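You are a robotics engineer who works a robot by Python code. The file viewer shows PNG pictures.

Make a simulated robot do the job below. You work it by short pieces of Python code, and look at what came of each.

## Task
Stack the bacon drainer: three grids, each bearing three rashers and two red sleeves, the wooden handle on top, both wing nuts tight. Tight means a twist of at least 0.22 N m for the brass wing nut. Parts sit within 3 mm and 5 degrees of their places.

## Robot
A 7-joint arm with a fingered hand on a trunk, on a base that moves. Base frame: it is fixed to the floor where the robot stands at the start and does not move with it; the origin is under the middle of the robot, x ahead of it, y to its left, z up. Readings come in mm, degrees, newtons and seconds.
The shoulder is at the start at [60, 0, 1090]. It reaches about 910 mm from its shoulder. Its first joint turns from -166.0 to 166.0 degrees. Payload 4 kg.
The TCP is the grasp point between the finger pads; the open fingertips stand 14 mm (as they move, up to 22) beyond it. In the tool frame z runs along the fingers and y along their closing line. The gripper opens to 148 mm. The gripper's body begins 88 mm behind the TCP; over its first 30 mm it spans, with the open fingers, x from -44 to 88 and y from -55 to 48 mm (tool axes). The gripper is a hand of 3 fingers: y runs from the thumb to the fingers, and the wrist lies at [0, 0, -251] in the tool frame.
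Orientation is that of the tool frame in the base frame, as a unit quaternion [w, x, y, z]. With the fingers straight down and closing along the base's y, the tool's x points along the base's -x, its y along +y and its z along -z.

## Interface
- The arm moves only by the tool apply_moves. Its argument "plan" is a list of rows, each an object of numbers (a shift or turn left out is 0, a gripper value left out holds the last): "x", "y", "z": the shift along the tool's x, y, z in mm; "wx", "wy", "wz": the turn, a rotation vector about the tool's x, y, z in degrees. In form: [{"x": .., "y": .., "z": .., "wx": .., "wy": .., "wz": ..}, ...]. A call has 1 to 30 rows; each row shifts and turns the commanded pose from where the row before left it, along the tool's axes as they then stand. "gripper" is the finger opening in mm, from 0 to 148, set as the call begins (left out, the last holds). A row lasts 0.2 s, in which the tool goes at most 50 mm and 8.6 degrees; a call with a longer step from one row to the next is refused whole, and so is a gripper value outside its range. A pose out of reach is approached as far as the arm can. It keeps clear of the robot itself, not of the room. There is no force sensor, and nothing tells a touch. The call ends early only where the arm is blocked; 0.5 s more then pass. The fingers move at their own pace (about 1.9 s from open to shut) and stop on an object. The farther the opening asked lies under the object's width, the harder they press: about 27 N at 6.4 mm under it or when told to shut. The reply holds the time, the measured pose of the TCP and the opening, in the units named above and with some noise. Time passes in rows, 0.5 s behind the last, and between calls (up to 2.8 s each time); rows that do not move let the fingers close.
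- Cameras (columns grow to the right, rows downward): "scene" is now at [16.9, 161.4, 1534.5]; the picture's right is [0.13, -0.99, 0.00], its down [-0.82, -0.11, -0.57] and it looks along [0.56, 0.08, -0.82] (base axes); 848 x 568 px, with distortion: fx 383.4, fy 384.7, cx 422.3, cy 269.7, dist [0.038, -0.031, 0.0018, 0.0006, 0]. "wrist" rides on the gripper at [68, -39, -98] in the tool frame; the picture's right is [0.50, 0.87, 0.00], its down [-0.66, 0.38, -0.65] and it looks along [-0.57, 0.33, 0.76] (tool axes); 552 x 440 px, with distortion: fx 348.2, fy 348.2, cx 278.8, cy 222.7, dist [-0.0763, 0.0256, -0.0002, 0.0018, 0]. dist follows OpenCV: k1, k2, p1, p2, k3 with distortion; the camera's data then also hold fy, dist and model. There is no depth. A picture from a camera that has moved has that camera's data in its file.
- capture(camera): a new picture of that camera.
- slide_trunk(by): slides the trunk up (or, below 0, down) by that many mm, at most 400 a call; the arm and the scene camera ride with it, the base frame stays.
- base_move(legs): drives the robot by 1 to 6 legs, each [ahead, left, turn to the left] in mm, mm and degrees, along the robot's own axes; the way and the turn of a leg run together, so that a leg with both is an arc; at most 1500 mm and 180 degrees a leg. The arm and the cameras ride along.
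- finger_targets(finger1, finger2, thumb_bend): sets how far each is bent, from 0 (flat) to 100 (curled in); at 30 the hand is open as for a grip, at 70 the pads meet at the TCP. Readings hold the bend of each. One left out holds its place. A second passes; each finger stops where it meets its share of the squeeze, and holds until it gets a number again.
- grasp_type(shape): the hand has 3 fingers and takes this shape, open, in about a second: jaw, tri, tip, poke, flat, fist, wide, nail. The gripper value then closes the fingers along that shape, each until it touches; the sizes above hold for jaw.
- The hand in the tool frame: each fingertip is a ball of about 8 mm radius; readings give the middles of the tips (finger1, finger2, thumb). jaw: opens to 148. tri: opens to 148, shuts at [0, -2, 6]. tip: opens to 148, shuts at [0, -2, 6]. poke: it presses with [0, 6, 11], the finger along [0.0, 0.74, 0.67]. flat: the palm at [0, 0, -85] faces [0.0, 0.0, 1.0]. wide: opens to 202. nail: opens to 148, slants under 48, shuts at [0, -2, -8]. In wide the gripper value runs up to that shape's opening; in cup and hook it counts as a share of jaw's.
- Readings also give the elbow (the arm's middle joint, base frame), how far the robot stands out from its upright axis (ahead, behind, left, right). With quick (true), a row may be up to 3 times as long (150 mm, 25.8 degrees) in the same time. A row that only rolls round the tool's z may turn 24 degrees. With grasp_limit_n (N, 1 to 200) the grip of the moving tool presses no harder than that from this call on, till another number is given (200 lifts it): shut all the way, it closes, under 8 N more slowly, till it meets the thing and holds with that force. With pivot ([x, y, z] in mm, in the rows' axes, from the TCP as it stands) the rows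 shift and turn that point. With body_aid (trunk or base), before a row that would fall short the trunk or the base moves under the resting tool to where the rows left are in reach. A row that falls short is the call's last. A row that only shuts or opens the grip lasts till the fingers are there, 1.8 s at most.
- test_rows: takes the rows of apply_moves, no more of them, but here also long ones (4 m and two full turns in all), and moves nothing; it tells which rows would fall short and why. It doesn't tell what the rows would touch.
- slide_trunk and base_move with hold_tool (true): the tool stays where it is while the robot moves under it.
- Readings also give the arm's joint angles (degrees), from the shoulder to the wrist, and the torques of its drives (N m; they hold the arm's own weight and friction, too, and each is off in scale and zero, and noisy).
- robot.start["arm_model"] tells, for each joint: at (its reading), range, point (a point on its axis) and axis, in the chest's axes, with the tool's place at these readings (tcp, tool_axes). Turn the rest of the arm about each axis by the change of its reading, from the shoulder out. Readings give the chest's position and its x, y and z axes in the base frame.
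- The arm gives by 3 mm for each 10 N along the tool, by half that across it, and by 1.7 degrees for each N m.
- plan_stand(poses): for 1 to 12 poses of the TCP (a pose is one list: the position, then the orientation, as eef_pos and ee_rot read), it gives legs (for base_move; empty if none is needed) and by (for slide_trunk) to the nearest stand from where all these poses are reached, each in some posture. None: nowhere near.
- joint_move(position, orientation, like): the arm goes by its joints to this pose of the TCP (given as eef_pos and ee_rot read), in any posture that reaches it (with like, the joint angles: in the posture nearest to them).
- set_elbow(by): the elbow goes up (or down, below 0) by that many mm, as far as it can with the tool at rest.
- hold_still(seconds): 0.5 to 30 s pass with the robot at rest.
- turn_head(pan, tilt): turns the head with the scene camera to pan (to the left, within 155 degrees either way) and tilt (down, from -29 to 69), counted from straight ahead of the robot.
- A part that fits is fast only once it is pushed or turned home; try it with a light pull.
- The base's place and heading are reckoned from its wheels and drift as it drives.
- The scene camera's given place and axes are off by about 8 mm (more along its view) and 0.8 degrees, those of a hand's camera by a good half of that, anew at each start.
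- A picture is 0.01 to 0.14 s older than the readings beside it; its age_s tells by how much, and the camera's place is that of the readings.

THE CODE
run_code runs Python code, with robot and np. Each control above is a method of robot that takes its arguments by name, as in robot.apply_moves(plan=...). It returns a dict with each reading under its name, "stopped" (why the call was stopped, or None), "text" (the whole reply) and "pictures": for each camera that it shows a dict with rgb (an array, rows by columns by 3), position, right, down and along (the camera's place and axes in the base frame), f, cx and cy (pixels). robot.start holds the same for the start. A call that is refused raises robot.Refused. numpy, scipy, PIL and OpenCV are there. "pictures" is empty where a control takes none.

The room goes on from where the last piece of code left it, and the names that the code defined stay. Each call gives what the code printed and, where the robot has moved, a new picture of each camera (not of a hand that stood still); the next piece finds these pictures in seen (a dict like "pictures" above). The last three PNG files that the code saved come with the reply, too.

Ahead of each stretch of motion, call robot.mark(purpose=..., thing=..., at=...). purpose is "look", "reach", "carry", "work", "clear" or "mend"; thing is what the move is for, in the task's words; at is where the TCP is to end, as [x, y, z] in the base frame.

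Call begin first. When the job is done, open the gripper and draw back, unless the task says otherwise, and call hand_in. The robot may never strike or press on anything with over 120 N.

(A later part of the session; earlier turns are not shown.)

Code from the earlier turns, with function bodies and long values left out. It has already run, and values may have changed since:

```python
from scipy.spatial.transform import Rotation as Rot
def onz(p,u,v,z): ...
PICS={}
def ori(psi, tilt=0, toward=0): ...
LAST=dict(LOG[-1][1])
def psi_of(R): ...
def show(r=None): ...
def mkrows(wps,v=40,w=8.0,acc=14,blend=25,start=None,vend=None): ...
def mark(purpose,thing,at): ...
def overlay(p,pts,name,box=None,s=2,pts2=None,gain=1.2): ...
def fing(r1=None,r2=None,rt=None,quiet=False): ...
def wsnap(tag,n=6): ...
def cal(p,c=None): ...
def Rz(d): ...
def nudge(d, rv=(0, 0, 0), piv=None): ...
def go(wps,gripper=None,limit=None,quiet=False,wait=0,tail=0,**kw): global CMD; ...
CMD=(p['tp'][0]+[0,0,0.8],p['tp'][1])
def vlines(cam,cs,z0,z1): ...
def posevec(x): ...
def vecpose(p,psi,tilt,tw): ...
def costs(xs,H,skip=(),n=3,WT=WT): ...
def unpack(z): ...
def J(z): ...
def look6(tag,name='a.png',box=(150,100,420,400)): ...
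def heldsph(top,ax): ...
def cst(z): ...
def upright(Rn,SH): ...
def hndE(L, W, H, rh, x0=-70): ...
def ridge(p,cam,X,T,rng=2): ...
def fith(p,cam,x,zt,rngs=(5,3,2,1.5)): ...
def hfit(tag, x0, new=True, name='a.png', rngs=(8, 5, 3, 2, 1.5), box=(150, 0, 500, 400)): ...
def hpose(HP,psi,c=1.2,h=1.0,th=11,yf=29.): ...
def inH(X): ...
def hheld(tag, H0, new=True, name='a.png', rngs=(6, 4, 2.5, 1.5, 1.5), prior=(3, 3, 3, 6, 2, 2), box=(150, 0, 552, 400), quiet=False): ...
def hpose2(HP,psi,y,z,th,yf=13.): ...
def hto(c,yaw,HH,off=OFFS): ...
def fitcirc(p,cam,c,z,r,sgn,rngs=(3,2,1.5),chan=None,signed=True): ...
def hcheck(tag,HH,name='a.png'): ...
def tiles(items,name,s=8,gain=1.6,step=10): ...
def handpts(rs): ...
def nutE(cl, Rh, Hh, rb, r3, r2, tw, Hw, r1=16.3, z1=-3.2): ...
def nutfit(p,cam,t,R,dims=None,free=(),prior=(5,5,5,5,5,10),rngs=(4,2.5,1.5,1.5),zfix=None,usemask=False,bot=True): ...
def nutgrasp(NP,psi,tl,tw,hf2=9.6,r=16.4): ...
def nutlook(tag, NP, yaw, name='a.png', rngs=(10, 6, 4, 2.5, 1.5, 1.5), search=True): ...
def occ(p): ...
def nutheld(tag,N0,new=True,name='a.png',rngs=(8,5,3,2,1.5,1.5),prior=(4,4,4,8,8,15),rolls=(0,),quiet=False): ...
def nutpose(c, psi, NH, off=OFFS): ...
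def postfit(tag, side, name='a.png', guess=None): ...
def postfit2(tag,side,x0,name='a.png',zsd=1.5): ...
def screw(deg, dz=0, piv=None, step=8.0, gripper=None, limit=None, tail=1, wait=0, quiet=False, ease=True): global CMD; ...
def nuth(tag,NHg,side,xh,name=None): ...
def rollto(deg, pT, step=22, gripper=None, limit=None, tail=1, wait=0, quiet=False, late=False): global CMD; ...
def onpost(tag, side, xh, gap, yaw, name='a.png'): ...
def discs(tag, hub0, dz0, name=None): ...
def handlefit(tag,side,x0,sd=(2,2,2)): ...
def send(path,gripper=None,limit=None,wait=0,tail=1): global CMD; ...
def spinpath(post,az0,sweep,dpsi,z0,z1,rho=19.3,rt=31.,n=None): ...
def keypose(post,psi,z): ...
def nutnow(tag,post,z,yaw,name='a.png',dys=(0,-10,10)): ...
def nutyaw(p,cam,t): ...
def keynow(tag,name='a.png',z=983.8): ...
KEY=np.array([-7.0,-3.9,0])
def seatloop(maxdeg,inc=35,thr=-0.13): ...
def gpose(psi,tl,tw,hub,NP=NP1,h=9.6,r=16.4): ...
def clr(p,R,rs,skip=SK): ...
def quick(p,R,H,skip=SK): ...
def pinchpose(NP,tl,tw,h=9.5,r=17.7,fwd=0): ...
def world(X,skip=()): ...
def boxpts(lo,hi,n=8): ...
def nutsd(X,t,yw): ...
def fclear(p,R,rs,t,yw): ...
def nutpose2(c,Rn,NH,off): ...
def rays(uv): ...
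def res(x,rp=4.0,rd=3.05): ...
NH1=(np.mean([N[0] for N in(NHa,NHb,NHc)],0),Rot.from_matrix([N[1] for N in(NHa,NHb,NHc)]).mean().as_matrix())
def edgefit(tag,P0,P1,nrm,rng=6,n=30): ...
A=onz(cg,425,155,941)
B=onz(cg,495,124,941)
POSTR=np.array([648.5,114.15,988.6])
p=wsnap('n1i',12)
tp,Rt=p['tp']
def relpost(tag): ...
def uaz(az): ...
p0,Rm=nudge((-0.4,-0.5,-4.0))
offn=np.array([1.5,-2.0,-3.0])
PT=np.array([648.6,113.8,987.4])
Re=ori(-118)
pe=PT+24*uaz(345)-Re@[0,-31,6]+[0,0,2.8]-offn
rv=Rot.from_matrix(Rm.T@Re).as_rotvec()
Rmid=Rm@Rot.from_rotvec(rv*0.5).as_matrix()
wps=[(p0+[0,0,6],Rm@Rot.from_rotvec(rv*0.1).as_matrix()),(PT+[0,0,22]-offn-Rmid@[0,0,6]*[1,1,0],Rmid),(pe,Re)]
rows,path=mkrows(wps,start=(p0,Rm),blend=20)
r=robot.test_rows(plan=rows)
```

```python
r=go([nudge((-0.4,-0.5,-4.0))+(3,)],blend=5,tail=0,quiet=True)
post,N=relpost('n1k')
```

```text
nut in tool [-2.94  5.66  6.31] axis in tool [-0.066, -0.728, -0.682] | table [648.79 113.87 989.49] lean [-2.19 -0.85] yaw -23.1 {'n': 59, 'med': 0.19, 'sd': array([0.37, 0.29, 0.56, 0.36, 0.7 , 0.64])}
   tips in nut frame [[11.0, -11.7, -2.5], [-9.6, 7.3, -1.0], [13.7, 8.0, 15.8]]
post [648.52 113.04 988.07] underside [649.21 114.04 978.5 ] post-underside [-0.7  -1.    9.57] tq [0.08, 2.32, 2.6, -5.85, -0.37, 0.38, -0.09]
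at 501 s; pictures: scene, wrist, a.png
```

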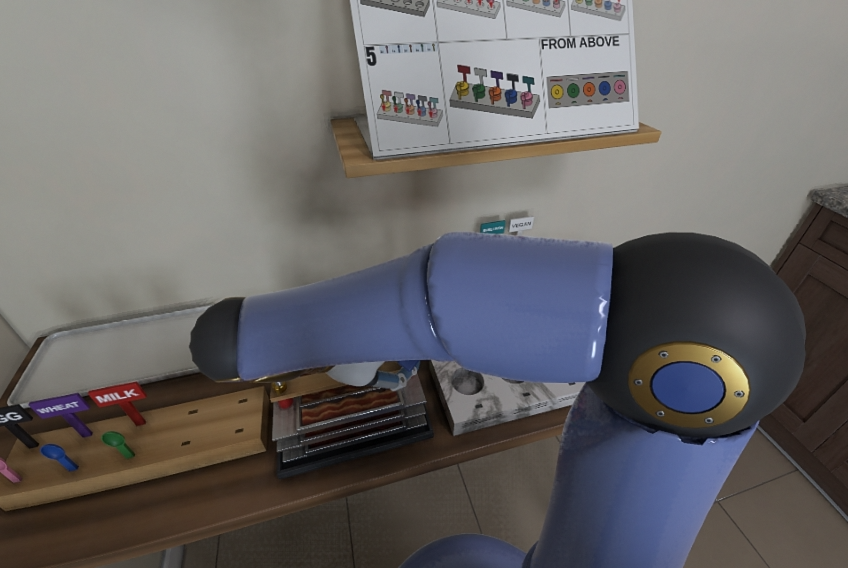

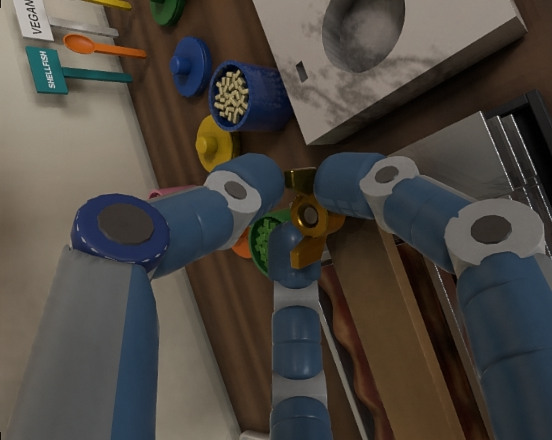

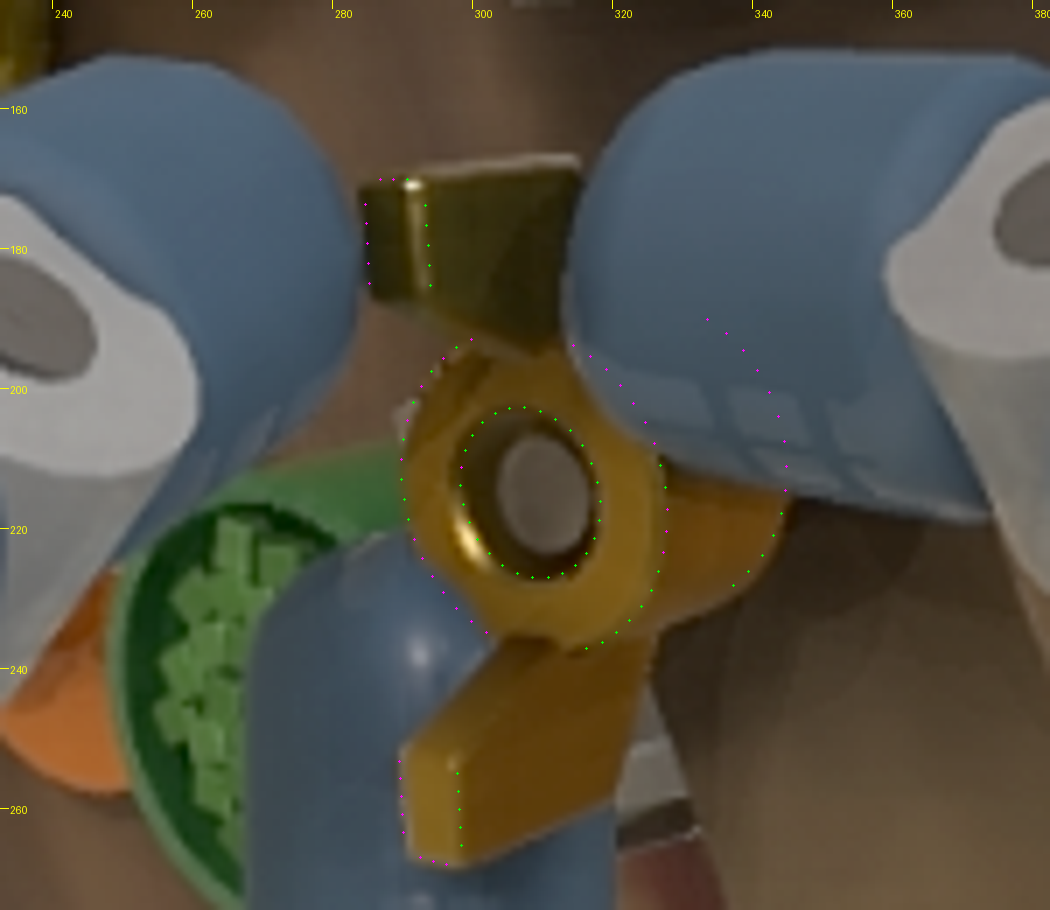

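```python
p0,Rm=CMD; RT_=34.
PT=np.array([648.6,113.6,987.4])
Re=ori(-118); pe=PT+24*uaz(345)-Re@[0,-RT_,6]+[0,0,2.8]-offn
rv=Rot.from_matrix(Rm.T@Re).as_rotvec(); Rmid=Rm@Rot.from_rotvec(rv*0.5).as_matrix(); sh=2.0*uaz(310)
wps=[(p0+[0,0,6]+sh,Rm@Rot.from_rotvec(rv*0.1).as_matrix()),(PT+[0,0,23]+sh-offn-Rmid@[0,0,6]*[1,1,0],Rmid),(pe,Re)]
rows,path=mkrows(wps,start=(p0,Rm),blend=20)
print(min(min(min(v[:2]) for v in fclear(p_+offn,R_,RT_,PT,-22).values()) for p_,R_ in path), min(clr(p_+offn,R_,RT_,skip=('posts',))[0] for p_,R_ in path))
mark('work','right wing nut',pe)
r=go(wps,gripper=52,wait=2,blend=20,tail=1)
print(r["joints allow a turn about the tool's z of"])
t1,y1=nutlook('n1l',PT,-22,rngs=(8,5,4,2.5,1.5,1.5))
```

```text
5.2 (5.7, 'handle', 'f2d')
t 506.3 T [657.6  107.52 996.3 ] psi -118.46 zax [-0.0059, 0.0022, -1.0] gap 51.6 stop None
   q [-120.6, -58.1, -57.9, 109.5, -47.9, 104.1, -144.2] tq [0.34, 11.82, 8.01, -4.19, -0.08, -0.08, 0.01] elbow [ 925.34  -50.4  1142.9 ] tips [[29.5, 17.1, 6.0], [-28.9, 17.2, 5.4], [0.3, -34.9, 6.0]]
   rows 18 camTCP [658.47 107.14 995.98] err [ 1.62 -1.63 -3.22] rot err [0.07 0.22 0.48]
[360.0, -30.0]
nut [649.93 111.96 986.83] yaw -16.7 {'n': 99, 'med': 0.45, 'sd': array([0.15, 0.2 , 0.32, 0.1 , 0.13, 0.26])} | in tool [-5.18 -8.29  9.19] | cam-CMD [ 1.62 -1.63 -3.22]
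   tips in nut frame [[42.5, 6.7, 3.0], [1.4, -34.8, 3.8], [-15.0, 22.6, 3.3]]
at 506 s; pictures: scene, wrist, a.png
```

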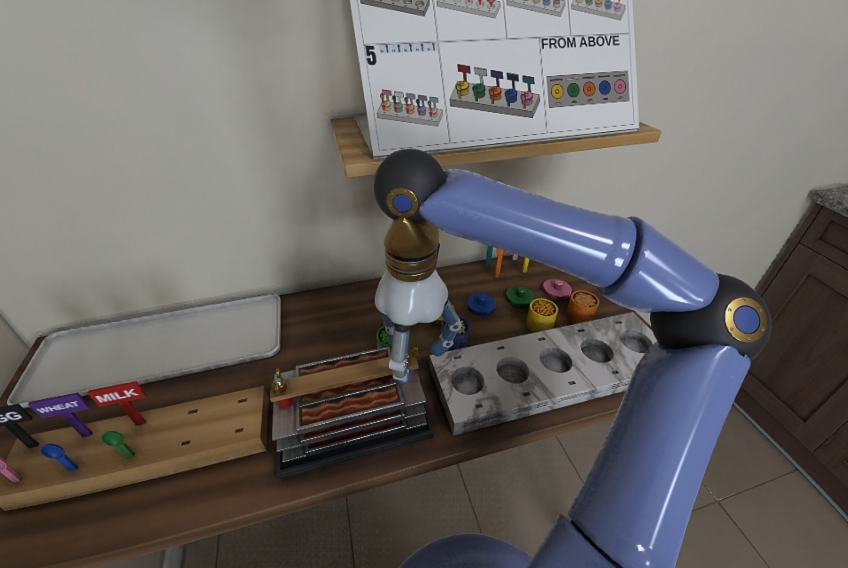

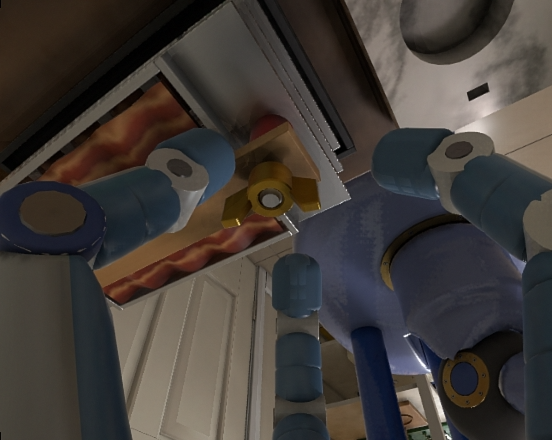

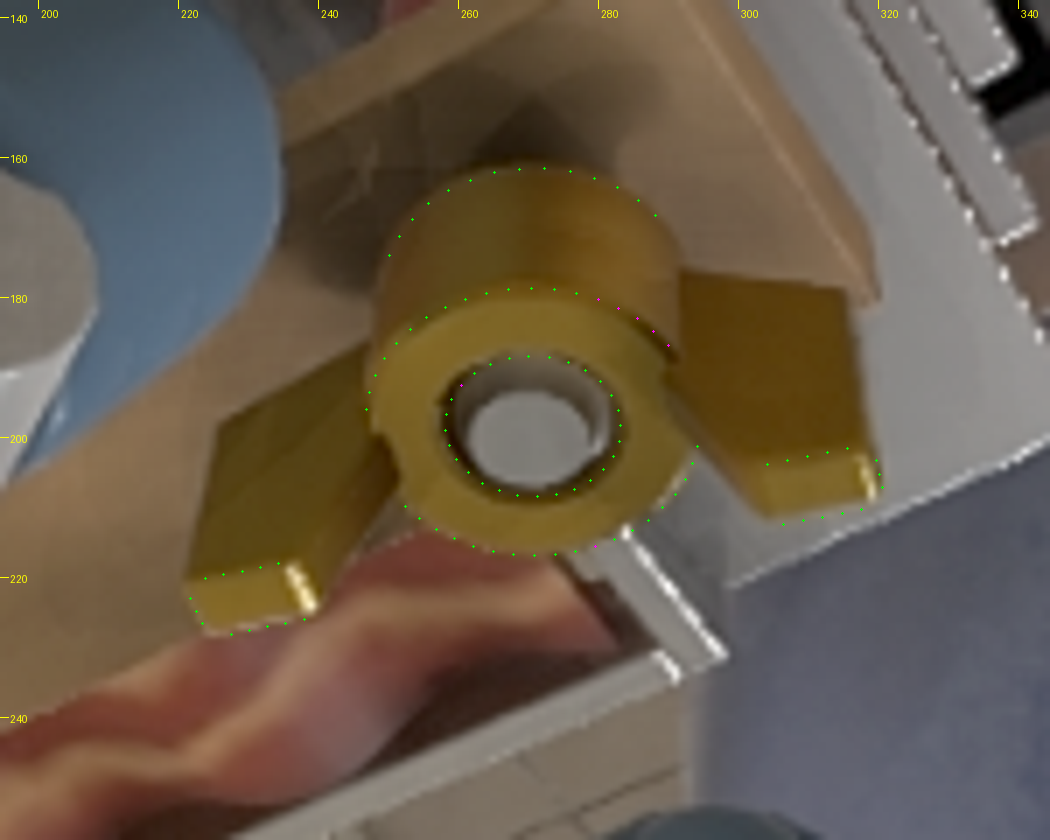

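```python
x0=discs('n1l',t1,0.8,name='b.png')
POSTC=np.array([648.3,113.7])
def spinpath2(post,az0,sweep,z0,z1,rho=17.8,rho0=None,rho1=None,rt=34.6,dpsi=0,per=36):
    n=int(np.ceil(sweep/per))+1; w=np.r_[0.5,np.ones(n-2),0.5]; s=np.cumsum(w)/w.sum(); path=[]
    for k in s:
        a=sweep*k; rh=rho if rho0 is None else rho+(rho0-rho)*max(0,1-a/50.)
        R_=CMD[1]@Rot.from_euler('z',dpsi*k,degrees=True).as_matrix(); B=np.array([*post,z0+(z1-z0)*k])+rh*uaz(az0+a)
        path.append((B-R_@[0,-rt,0],R_))
    return path
path=spinpath2(POSTC,343,900,998.5,996.1,rho0=27)
print(len(path))
r=send(path,tail=1)
AZ=343+900
t1,y1=nutlook('n1m',t1-[0,0,2.3],90-(AZ+33),rngs=(8,5,4,2.5,1.5,1.5))
x1=discs('n1m',t1,3.0,name='b.png')
```

```text
n1l post over hub 1.21 [649.95 112.08   1.21   4.63   2.95  -0.11   0.08] 24 30
26
t 512.2 T [669.69  64.8  994.4 ] psi -118.10 zax [0.0, 0.0, -1.0] gap 50.7 stop None
   q [-111.0, -55.8, -53.0, 116.9, -42.3, 101.0, -144.3] tq [0.3, 9.39, 8.05, -4.93, 0.01, -0.3, -0.1] elbow [ 937.66  -94.54 1156.7 ] tips [[29.5, 17.1, 6.0], [-28.9, 17.2, 5.4], [-0.4, -29.7, 5.1]]
   turn left [360.0, -40.0]
nut [648.44 112.89 982.74] yaw -102.4 {'n': 57, 'med': 0.25, 'sd': array([0.21, 0.07, 0.37, 0.1 , 0.1 , 0.29])} | in tool [  2.86 -52.84  11.01] | cam-CMD [ 1.08 -1.17 -2.3 ]
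   tips in nut frame [[35.8, 65.7, 5.0], [73.9, 21.4, 5.7], [19.7, 12.6, 5.9]]
n1m post over hub 3.79 [648.12 112.4    3.79   4.93   3.03   0.    -0.01] 23 30
at 512 s; pictures: scene, wrist, a.png, b.png
```

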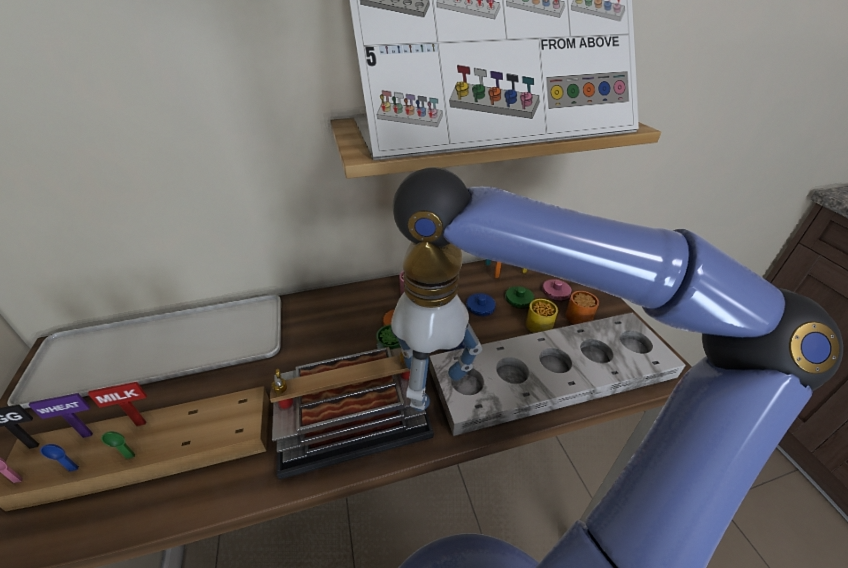

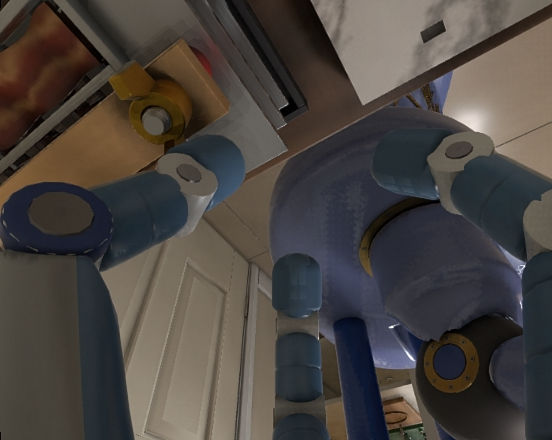

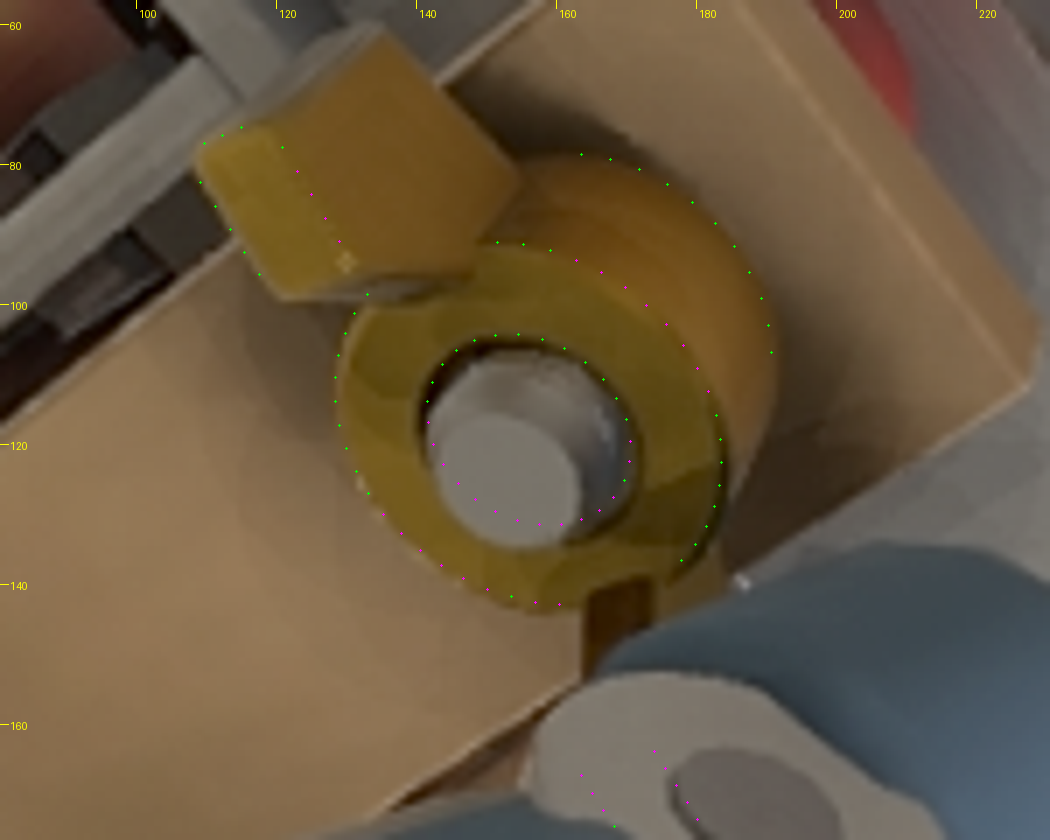

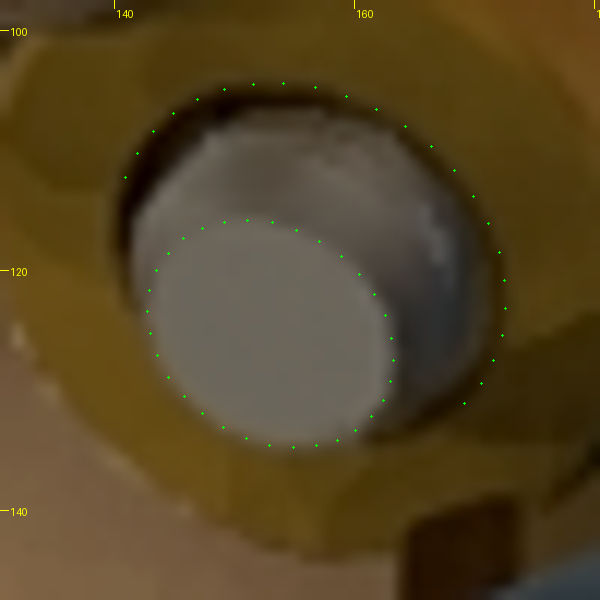

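```python
path=spinpath2(POSTC,163,557,995.8,993.8,rho=16.6,rho0=17.0,rt=34.0)
r=send(path,tail=1)
t1,y1=nutlook('n1n',np.array([649.6,112.3,982.6]),90-36,rngs=(8,5,4,2.5,1.5,1.5))
x2=discs('n1n',t1,5.3,name='b.png')
```

```text
t 516.3 T [665.46 100.09 991.2 ] psi -118.36 zax [0.0, 0.0, -1.0] gap 54.8 stop None
   q [-115.4, -54.5, -59.0, 111.7, -45.1, 100.1, -147.7] tq [0.86, 10.95, 7.4, -4.94, -0.28, 0.33, 0.07] elbow [ 925.36  -78.89 1159.  ] tips [[29.5, 17.1, 6.0], [-28.9, 17.2, 5.4], [0.5, -37.2, 5.1]]
   turn left [360.0, -30.0]
nut [648.69 114.2  983.42] yaw 67.2 {'n': 54, 'med': 0.18, 'sd': array([0.24, 0.26, 0.51, 0.1 , 0.1 , 0.17])} | in tool [ -8.2  -19.24   8.15] | cam-CMD [ 0.77  0.85 -2.24]
   tips in nut frame [[6.5, -52.0, 2.1], [-39.0, -15.3, 2.7], [18.0, 8.5, 3.1]]
n1n post over hub 5.79 [648.52 113.86   5.79   4.86   2.93  -0.03   0.03] 22 32
at 516 s; pictures: scene, wrist, a.png, b.png
```

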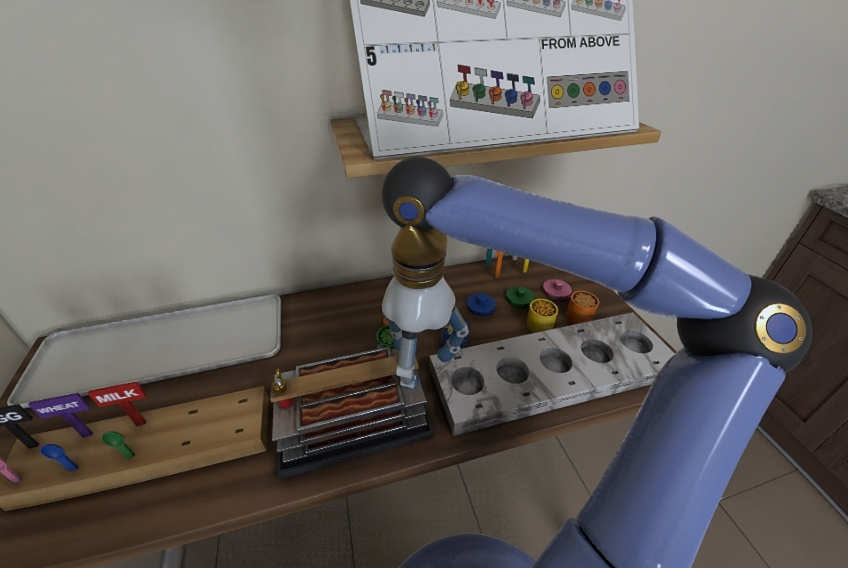

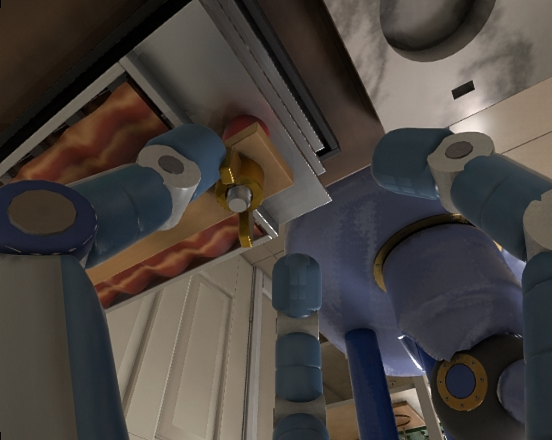

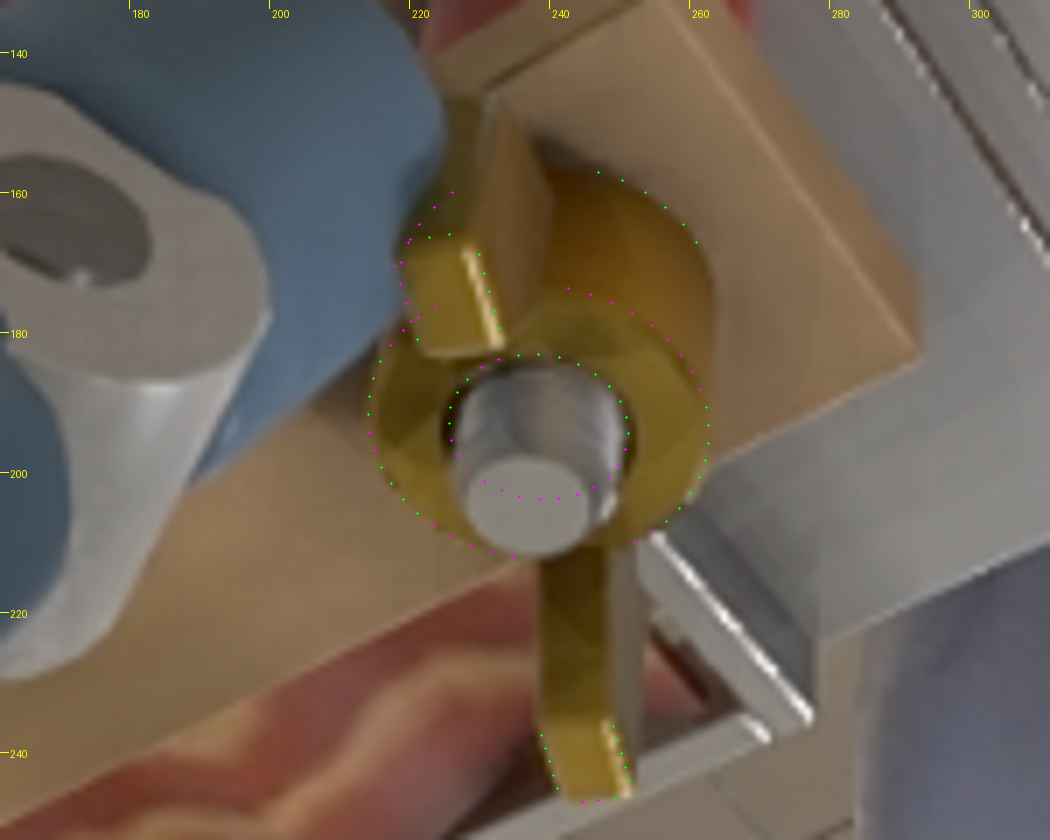

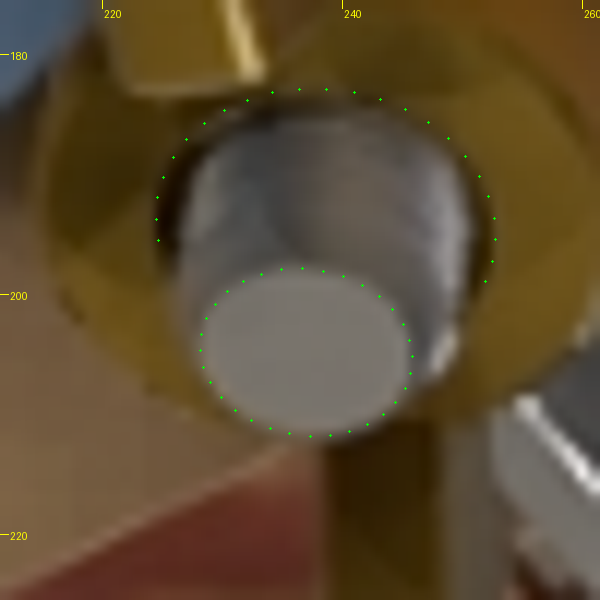

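```python
POSTC=np.array([648.1,113.5])
pk,Rk=keypose(POSTC,-138,993.8)
r=go([(pk,Rk,12)],gripper=38,limit=25,blend=10,tail=1)
print(r["joints allow a turn about the tool's z of"])
t1,y1=nutlook('n1o',np.array([649.2,112.8,982.8]),67,rngs=(8,5,4,2.5,1.5,1.5))
```

```text
t 518.4 T [655.04 115.01 991.2 ] psi -138.38 zax [0.0008, -0.0027, -1.0] gap 36.6 stop None
   q [-122.0, -58.6, -59.4, 109.1, -49.0, 104.1, -163.9] tq [0.48, 12.11, 8.32, -4.23, 0.02, -0.05, 0.0] elbow [ 921.84  -42.96 1140.7 ] tips [[21.8, 13.5, 6.3], [-22.6, 12.9, 6.4], [-0.3, -26.7, 5.4]]
   rows 5 camTCP [655.64 114.76 990.95] err [-0.04 -1.33 -2.85] rot err [-0.29 -0.16  0.25]
[360.0, -10.0]
nut [648.67 111.62 980.45] yaw 63.5 {'n': 63, 'med': 0.32, 'sd': array([0.08, 0.32, 0.43, 0.11, 0.1 , 0.37])} | in tool [-6.97 -3.17 10.5 ] | cam-CMD [-0.04 -1.33 -2.85]
   tips in nut frame [[23.4, -23.6, 4.2], [-19.3, -11.4, 4.2], [12.6, 21.0, 5.0]]
at 518 s; pictures: scene, wrist, a.png
```

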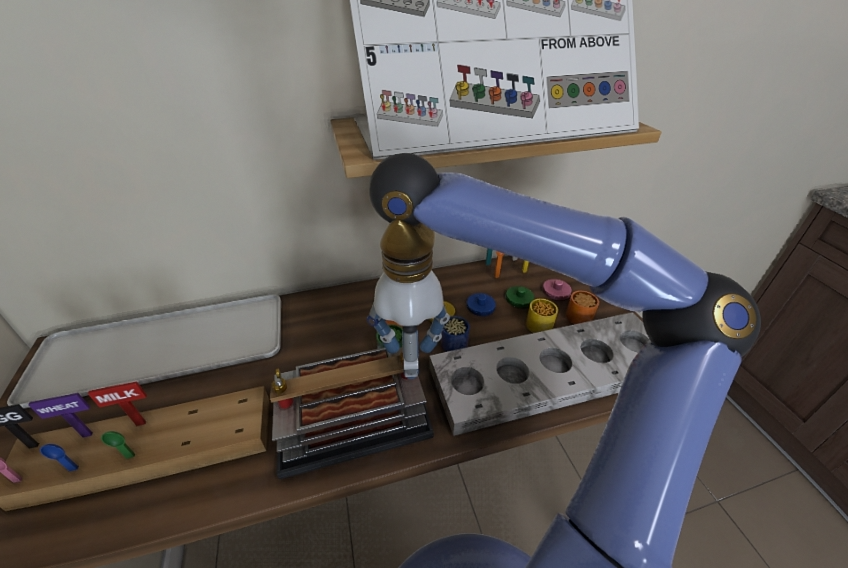

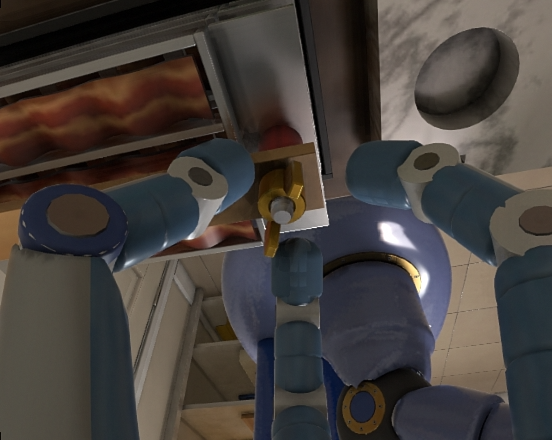

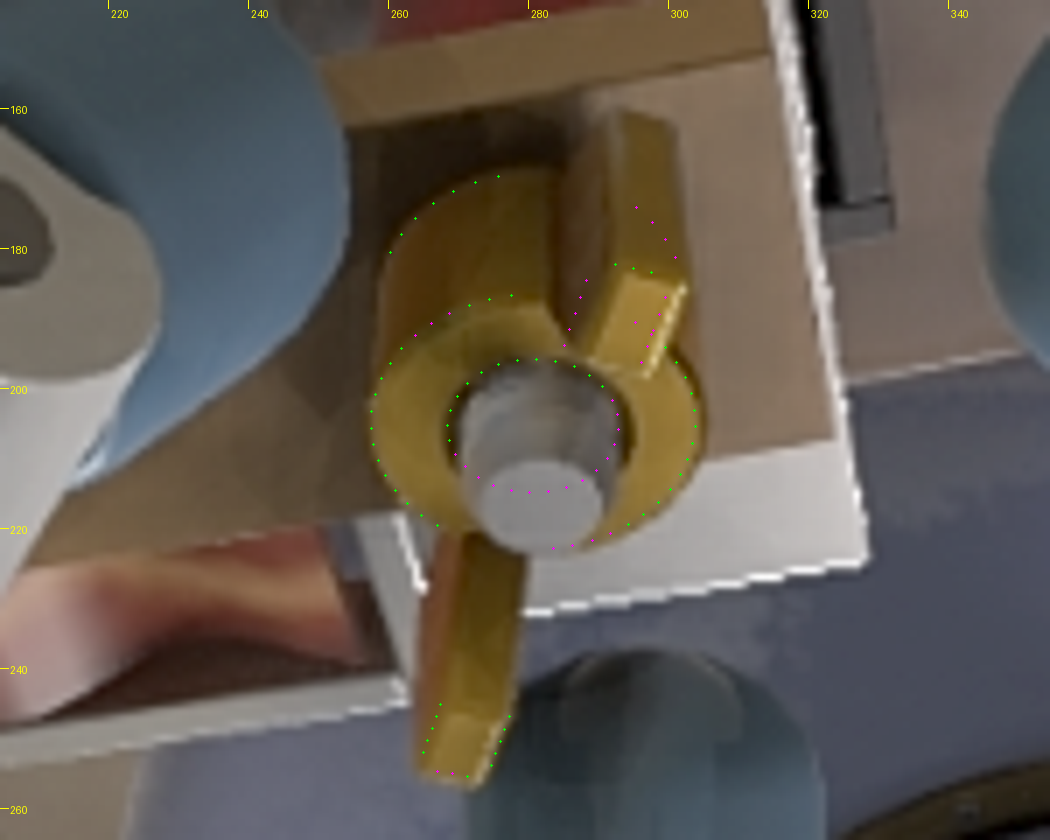

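```python
fing(24,17,16,quiet=True); print(LAST['fingertips'],LAST['joint torques'])
done=0
for inc in(48,32,32,32,32,32,32):
    r=screw(inc,dz=inc/360*1.2,piv=KEY,step=8,tail=1,quiet=True); done+=inc
    print(done,'tq',r['joint torques'],r['fingertips'],'q7',r['joint angles'][6])
    if r['joint torques'][6]>0.1 or r['stopped'] or abs(r['fingertips'][2][1])>20: break
YG=90-(26+done-15)
t,yw=keynow('n1p',z=982.6)
```

```text
[[21.9, 12.4, 5.7], [-14.5, 8.8, 6.3], [-0.4, -17.9, 5.8]] [1.15, 11.52, 8.03, -3.73, 0.4, 0.68, -0.03]
48 tq [0.35, 9.49, 7.68, -4.15, 0.96, 0.37, -0.07] [[21.9, 12.4, 5.7], [-15.0, 8.8, 7.4], [-0.4, -17.9, 5.8]] q7 -125.3
80 tq [-0.03, 6.95, 7.05, -4.77, 1.11, 0.39, -0.04] [[21.9, 12.4, 5.7], [-15.4, 9.8, 6.5], [-0.1, -16.5, 6.0]] q7 -100.4
112 tq [-0.18, 4.31, 5.52, -6.15, 0.58, 0.33, -0.04] [[21.9, 12.4, 5.7], [-15.3, 8.7, 7.6], [-0.1, -18.0, 3.6]] q7 -76.1
144 tq [1.92, 1.98, 2.17, -5.28, -0.72, 0.54, 0.06] [[21.9, 12.4, 5.7], [-15.6, 6.6, 8.8], [-0.4, -23.3, 4.0]] q7 -52.7
nut [647.71 112.7  982.73] wing azimuth 172.6 hand psi 5.4 n 18 0.1 | in tool [-7.92 -3.94 11.06] tq7 0.06
   tips in nut frame [[25.4, -22.6, 5.5], [-9.8, -8.6, 2.3], [11.6, 17.2, 7.0]]
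at 526 s; pictures: scene, wrist, a.png
```

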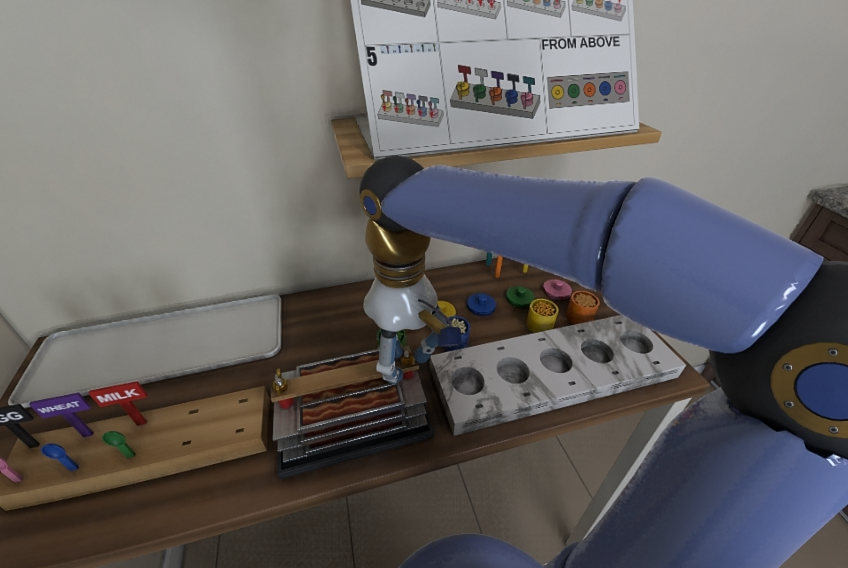

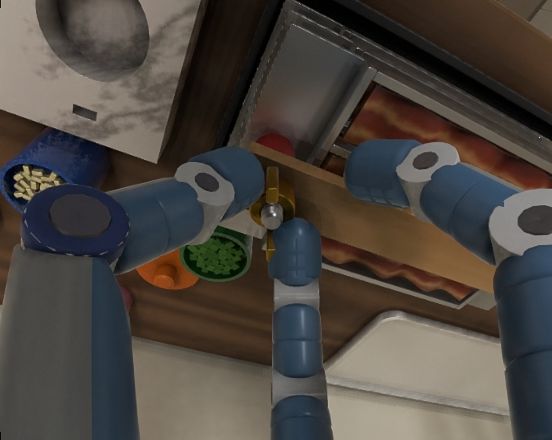

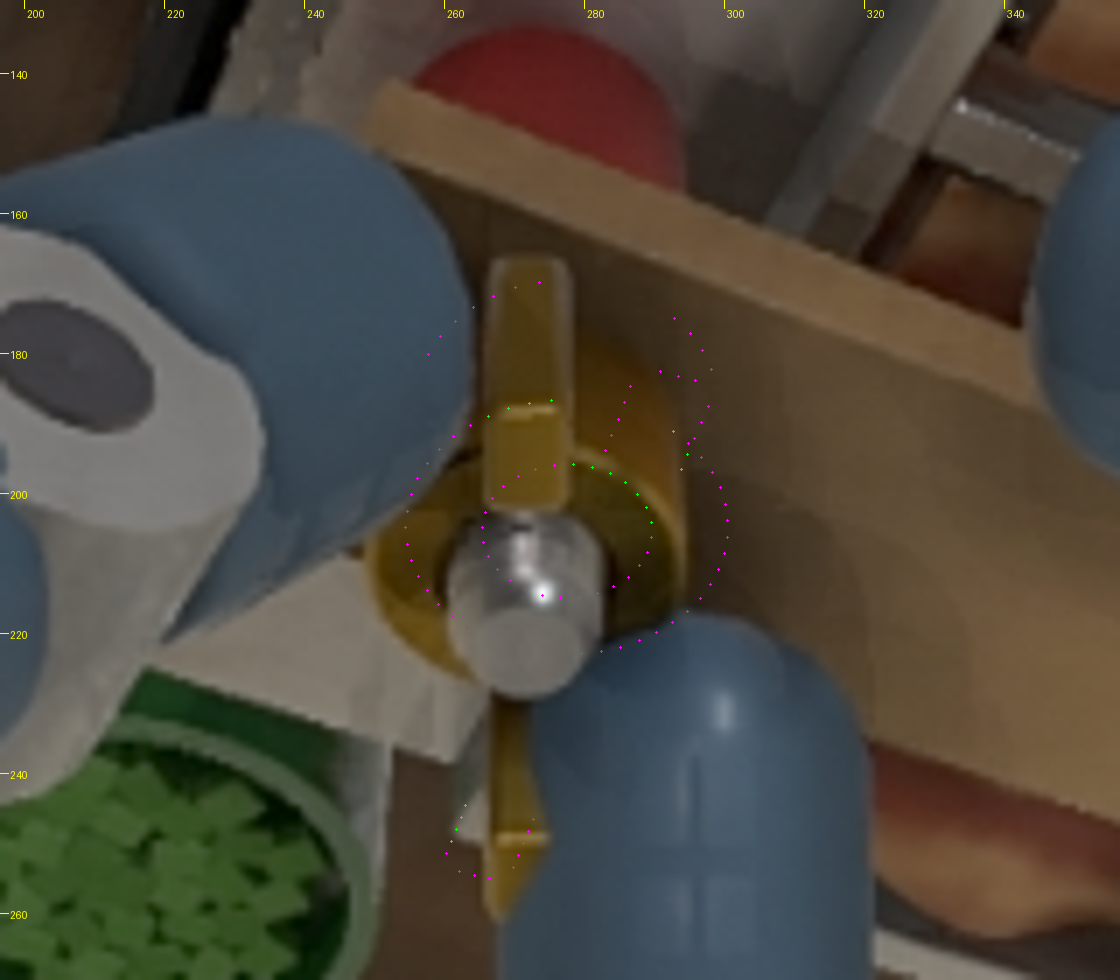

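```python
show(); p=PICS['n1p']; cam=cal(p); tp,Rt=p['tp']; print('camTCP',tp,'CMD',CMD[0],tp-CMD[0],LAST['chest position'],'rot err',np.degrees(Rot.from_matrix(Rt@CMD[1].T).as_rotvec()))
for z in(981,982.6,984):
    c=onz(cam,271.3,210.5,z); print(z,c,Rt.T@(c-tp))
c=onz(cam,271.3,210.5,982.6)
t,R,_,info,uv,ok=nutfit(p,cam,c,Rz(90-160),prior=(2,2,2,.3,.3,10),rngs=(4,2.5,1.5,1.5)); yw=np.degrees(np.arctan2(R[1,0],R[0,0]))
print(t,(90-yw)%180,info,Rt.T@(t-tp)); print(((np.array(p['rd']['fingertips'])@Rt.T+tp-t)@R).round(1).tolist())
cc=uv.mean(0).astype(int); overlay(p,uv[ok],'a.png',(cc[0]-80,max(0,cc[1]-75),cc[0]+80,cc[1]+65),7,pts2=uv[~ok],gain=1.3)
print(handlefit('n1p',1,(649,113.5,971.2,0.2),sd=(3,3,2)))
print(discs('n1p',t,6.2))
```

```text
t 526.0 T [642.15 104.74 993.5 ] psi 5.52 zax [-0.0023, -0.0016, -1.0] gap 26.6 stop None
   q [-93.4, -20.9, -66.1, 110.0, -19.1, 79.4, -52.7] tq [1.92, 1.98, 2.17, -5.28, -0.72, 0.54, 0.06] elbow [ 802.07 -177.05 1269.7 ] tips [[21.9, 12.4, 5.7], [-15.6, 6.6, 8.8], [-0.4, -23.3, 4.0]]
camTCP [643.07 105.21 993.82] CMD [643.49 106.95 993.32] [-0.41 -1.74  0.5 ] [304.4, -266.7, 950.4] rot err [-0.15  0.2   0.57]
981 [648.28 117.   981.  ] [-12.27  -4.1   12.77]
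982.6 [648.78 115.81 982.6 ] [-11.13  -4.72  11.18]
984 [649.23 114.78 984.  ] [-10.14  -5.25   9.78]
[649.98 113.03 986.94] 156.66752300765577 {'n': 53, 'med': 0.24, 'sd': array([0.16, 0.35, 0.49, 0.4 , 0.3 , 0.2 ])} [-8.46 -6.16  6.84]
[[17.7, -30.9, 1.6], [-12.4, -7.8, -1.9], [15.3, 11.2, 2.7]]
(array([649.75, 114.  , 972.47,   0.23]), array([0.15, 0.16, 0.29, 0.08]), np.int64(68))
n1p post over hub 5.68 [649.68 113.23   5.68   4.77   2.83   0.01   0.  ] 19 28
[649.68 113.23   5.68   4.77   2.83   0.01   0.  ]
at 526 s; pictures: a.png
```

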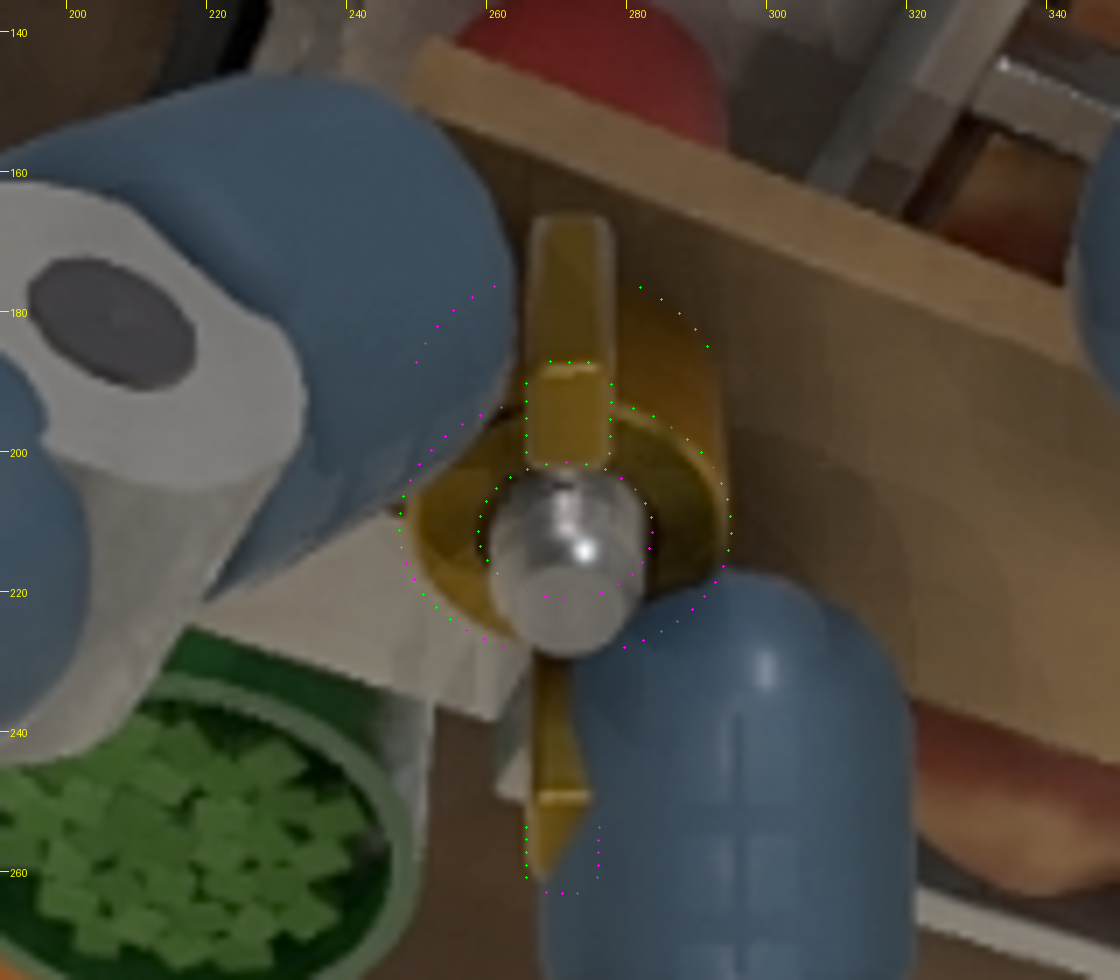

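```python
POSTC=np.array([650.2,116.3])
psi=psi_of(CMD[1]); pk,Rk=keypose(POSTC,psi+14,CMD[0][2]-2.2)
r=go([(pk,Rk,3)],blend=5,tail=1,w=5)
def keynow2(tag,az,name='a.png'):
    p=wsnap(tag,10); cam=cal(p); occ(p); tp,Rt=p['tp']; hx,sd,n=handlefit(tag,1,(649.4,113.8,971.2,0.2),sd=(2,2,2)); best=None
    t0=np.array([hx[0],hx[1],hx[2]+11.2])
    for d in(0,-10,10,-20):
        t,R,_,info,uv,ok=nutfit(p,cam,t0,Rz(90-az-d),prior=(1.5,1.5,.3,.3,.3,10),rngs=(6,4,2.5,1.5,1.5)); s=info['n']/(0.3+info['med'])
        if best is None or s>best[0]: best=(s,t,R,info,uv,ok)
    _,t,R,info,uv,ok=best; yw=np.degrees(np.arctan2(R[1,0],R[0,0])); rd=p['rd']
    print('handle',hx,'nut',t,'wing azimuth %.1f'%((90-yw)%360),'hand psi %.1f'%psi_of(Rt),'n',info['n'],info['med'],'| in tool',Rt.T@(t-tp),'tq',rd['joint torques'])
    print('   tips in nut frame',((np.array(rd['fingertips'])@Rt.T+tp-t)@R).round(1).tolist(),'post in command frame',t-(tp-CMD[0]))
    c=uv.mean(0).astype(int)
    if name: overlay(p,uv[ok],name,(c[0]-80,max(0,c[1]-75),c[0]+80,c[1]+65),7,pts2=uv[~ok],gain=1.3)
    return t,(90-yw)%360
t,az=keynow2('n1q',170)
```

```text
t 527.5 T [644.27 109.64 991.2 ] psi 19.63 zax [0.0, 0.0, -1.0] gap 22.5 stop None
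   q [-90.1, -16.8, -66.5, 109.8, -15.6, 77.7, -43.2] tq [2.27, 0.74, 0.68, -6.75, -1.51, 0.33, 0.1] elbow [ 784.04 -180.87 1276.4 ] tips [[21.9, 12.4, 5.7], [-14.4, 10.3, 6.7], [-0.4, -19.2, 6.3]]
   rows 5 camTCP [644.93 109.19 989.66] err [ 0.79 -1.86 -1.46] rot err [-0.11  0.04  0.37]
handle [649.4  114.08 971.21   0.11] nut [650.15 113.94 984.44] wing azimuth 165.1 hand psi 19.6 n 50 0.31 | in tool [-6.24 -3.33  5.21] tq [2.27, 0.74, 0.68, -6.75, -1.51, 0.33, 0.1]
   tips in nut frame [[14.3, -28.9, -0.0], [-14.4, -6.6, -1.7], [13.8, 9.8, -0.9]] post in command frame [649.37 115.81 985.9 ]
at 527 s; pictures: scene, wrist, a.png
```

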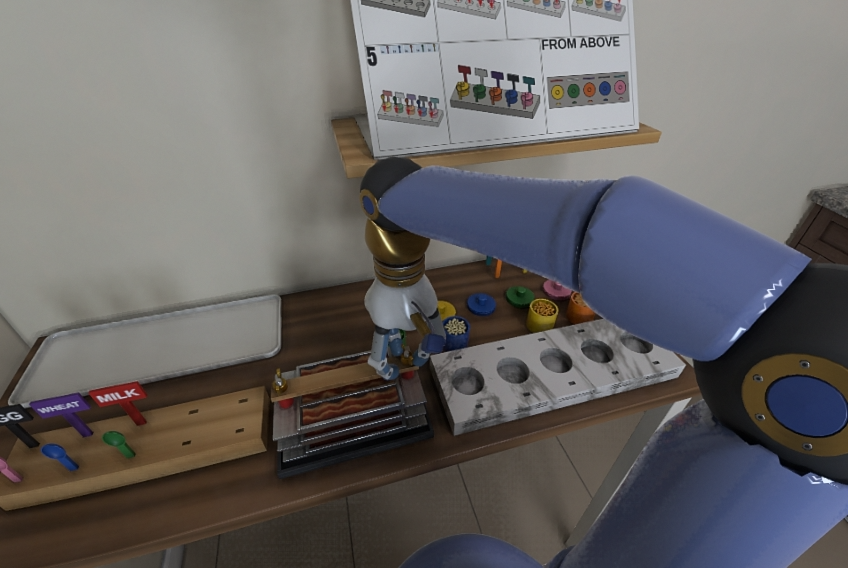

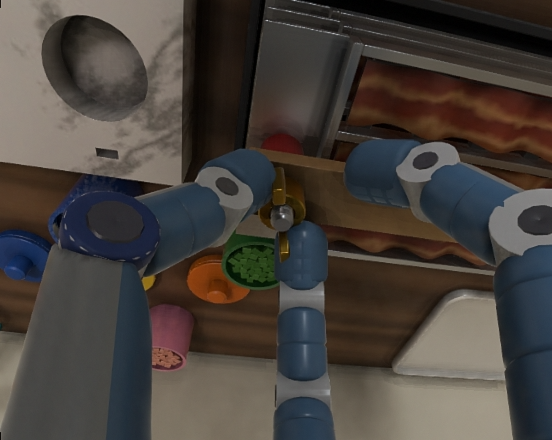

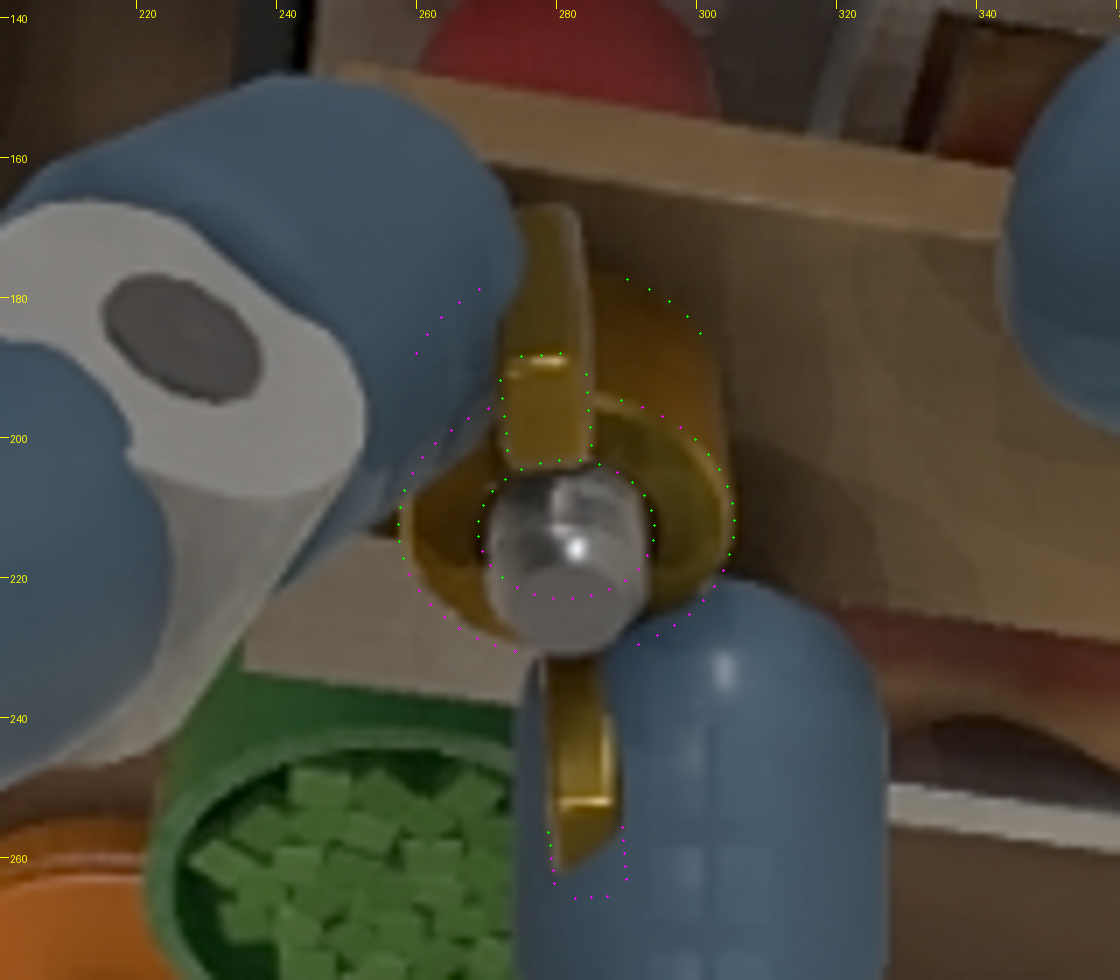

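```python
POSTC=np.array([648.8,116.0])
psi=psi_of(CMD[1]); pk,Rk=keypose(POSTC,psi+18,CMD[0][2]+0.2)
r=go([(pk,Rk,3)],blend=5,tail=1,w=6)
t,az=keynow2('n1r',az+14)
```

```text
t 528.8 T [643.   111.77 988.9 ] psi 37.52 zax [-0.0009, -0.0018, -1.0] gap 22.5 stop None
   q [-86.2, -13.5, -65.0, 109.4, -12.5, 76.8, -28.5] tq [0.99, -0.19, 2.96, -6.69, 0.1, -0.08, 0.15] elbow [ 765.24 -186.66 1281.3 ] tips [[21.9, 12.4, 5.7], [-15.3, 10.1, 6.3], [-0.4, -19.2, 6.3]]
   rows 5 camTCP [642.02 110.79 987.36] err [ 0.6  -2.09 -3.96] rot err [-0.03 -0.02  0.47]
handle [650.4  113.88 969.33   0.11] nut [648.92 113.74 982.37] wing azimuth 179.0 hand psi 37.5 n 52 0.24 | in tool [-6.54 -3.68  5.  ] tq [0.99, -0.19, 2.96, -6.69, 0.1, -0.08, 0.15]
   tips in nut frame [[12.2, -30.3, 0.8], [-15.4, -5.4, -1.2], [14.5, 8.2, -1.5]] post in command frame [648.32 115.83 986.33]
at 529 s; pictures: scene, wrist, a.png
```

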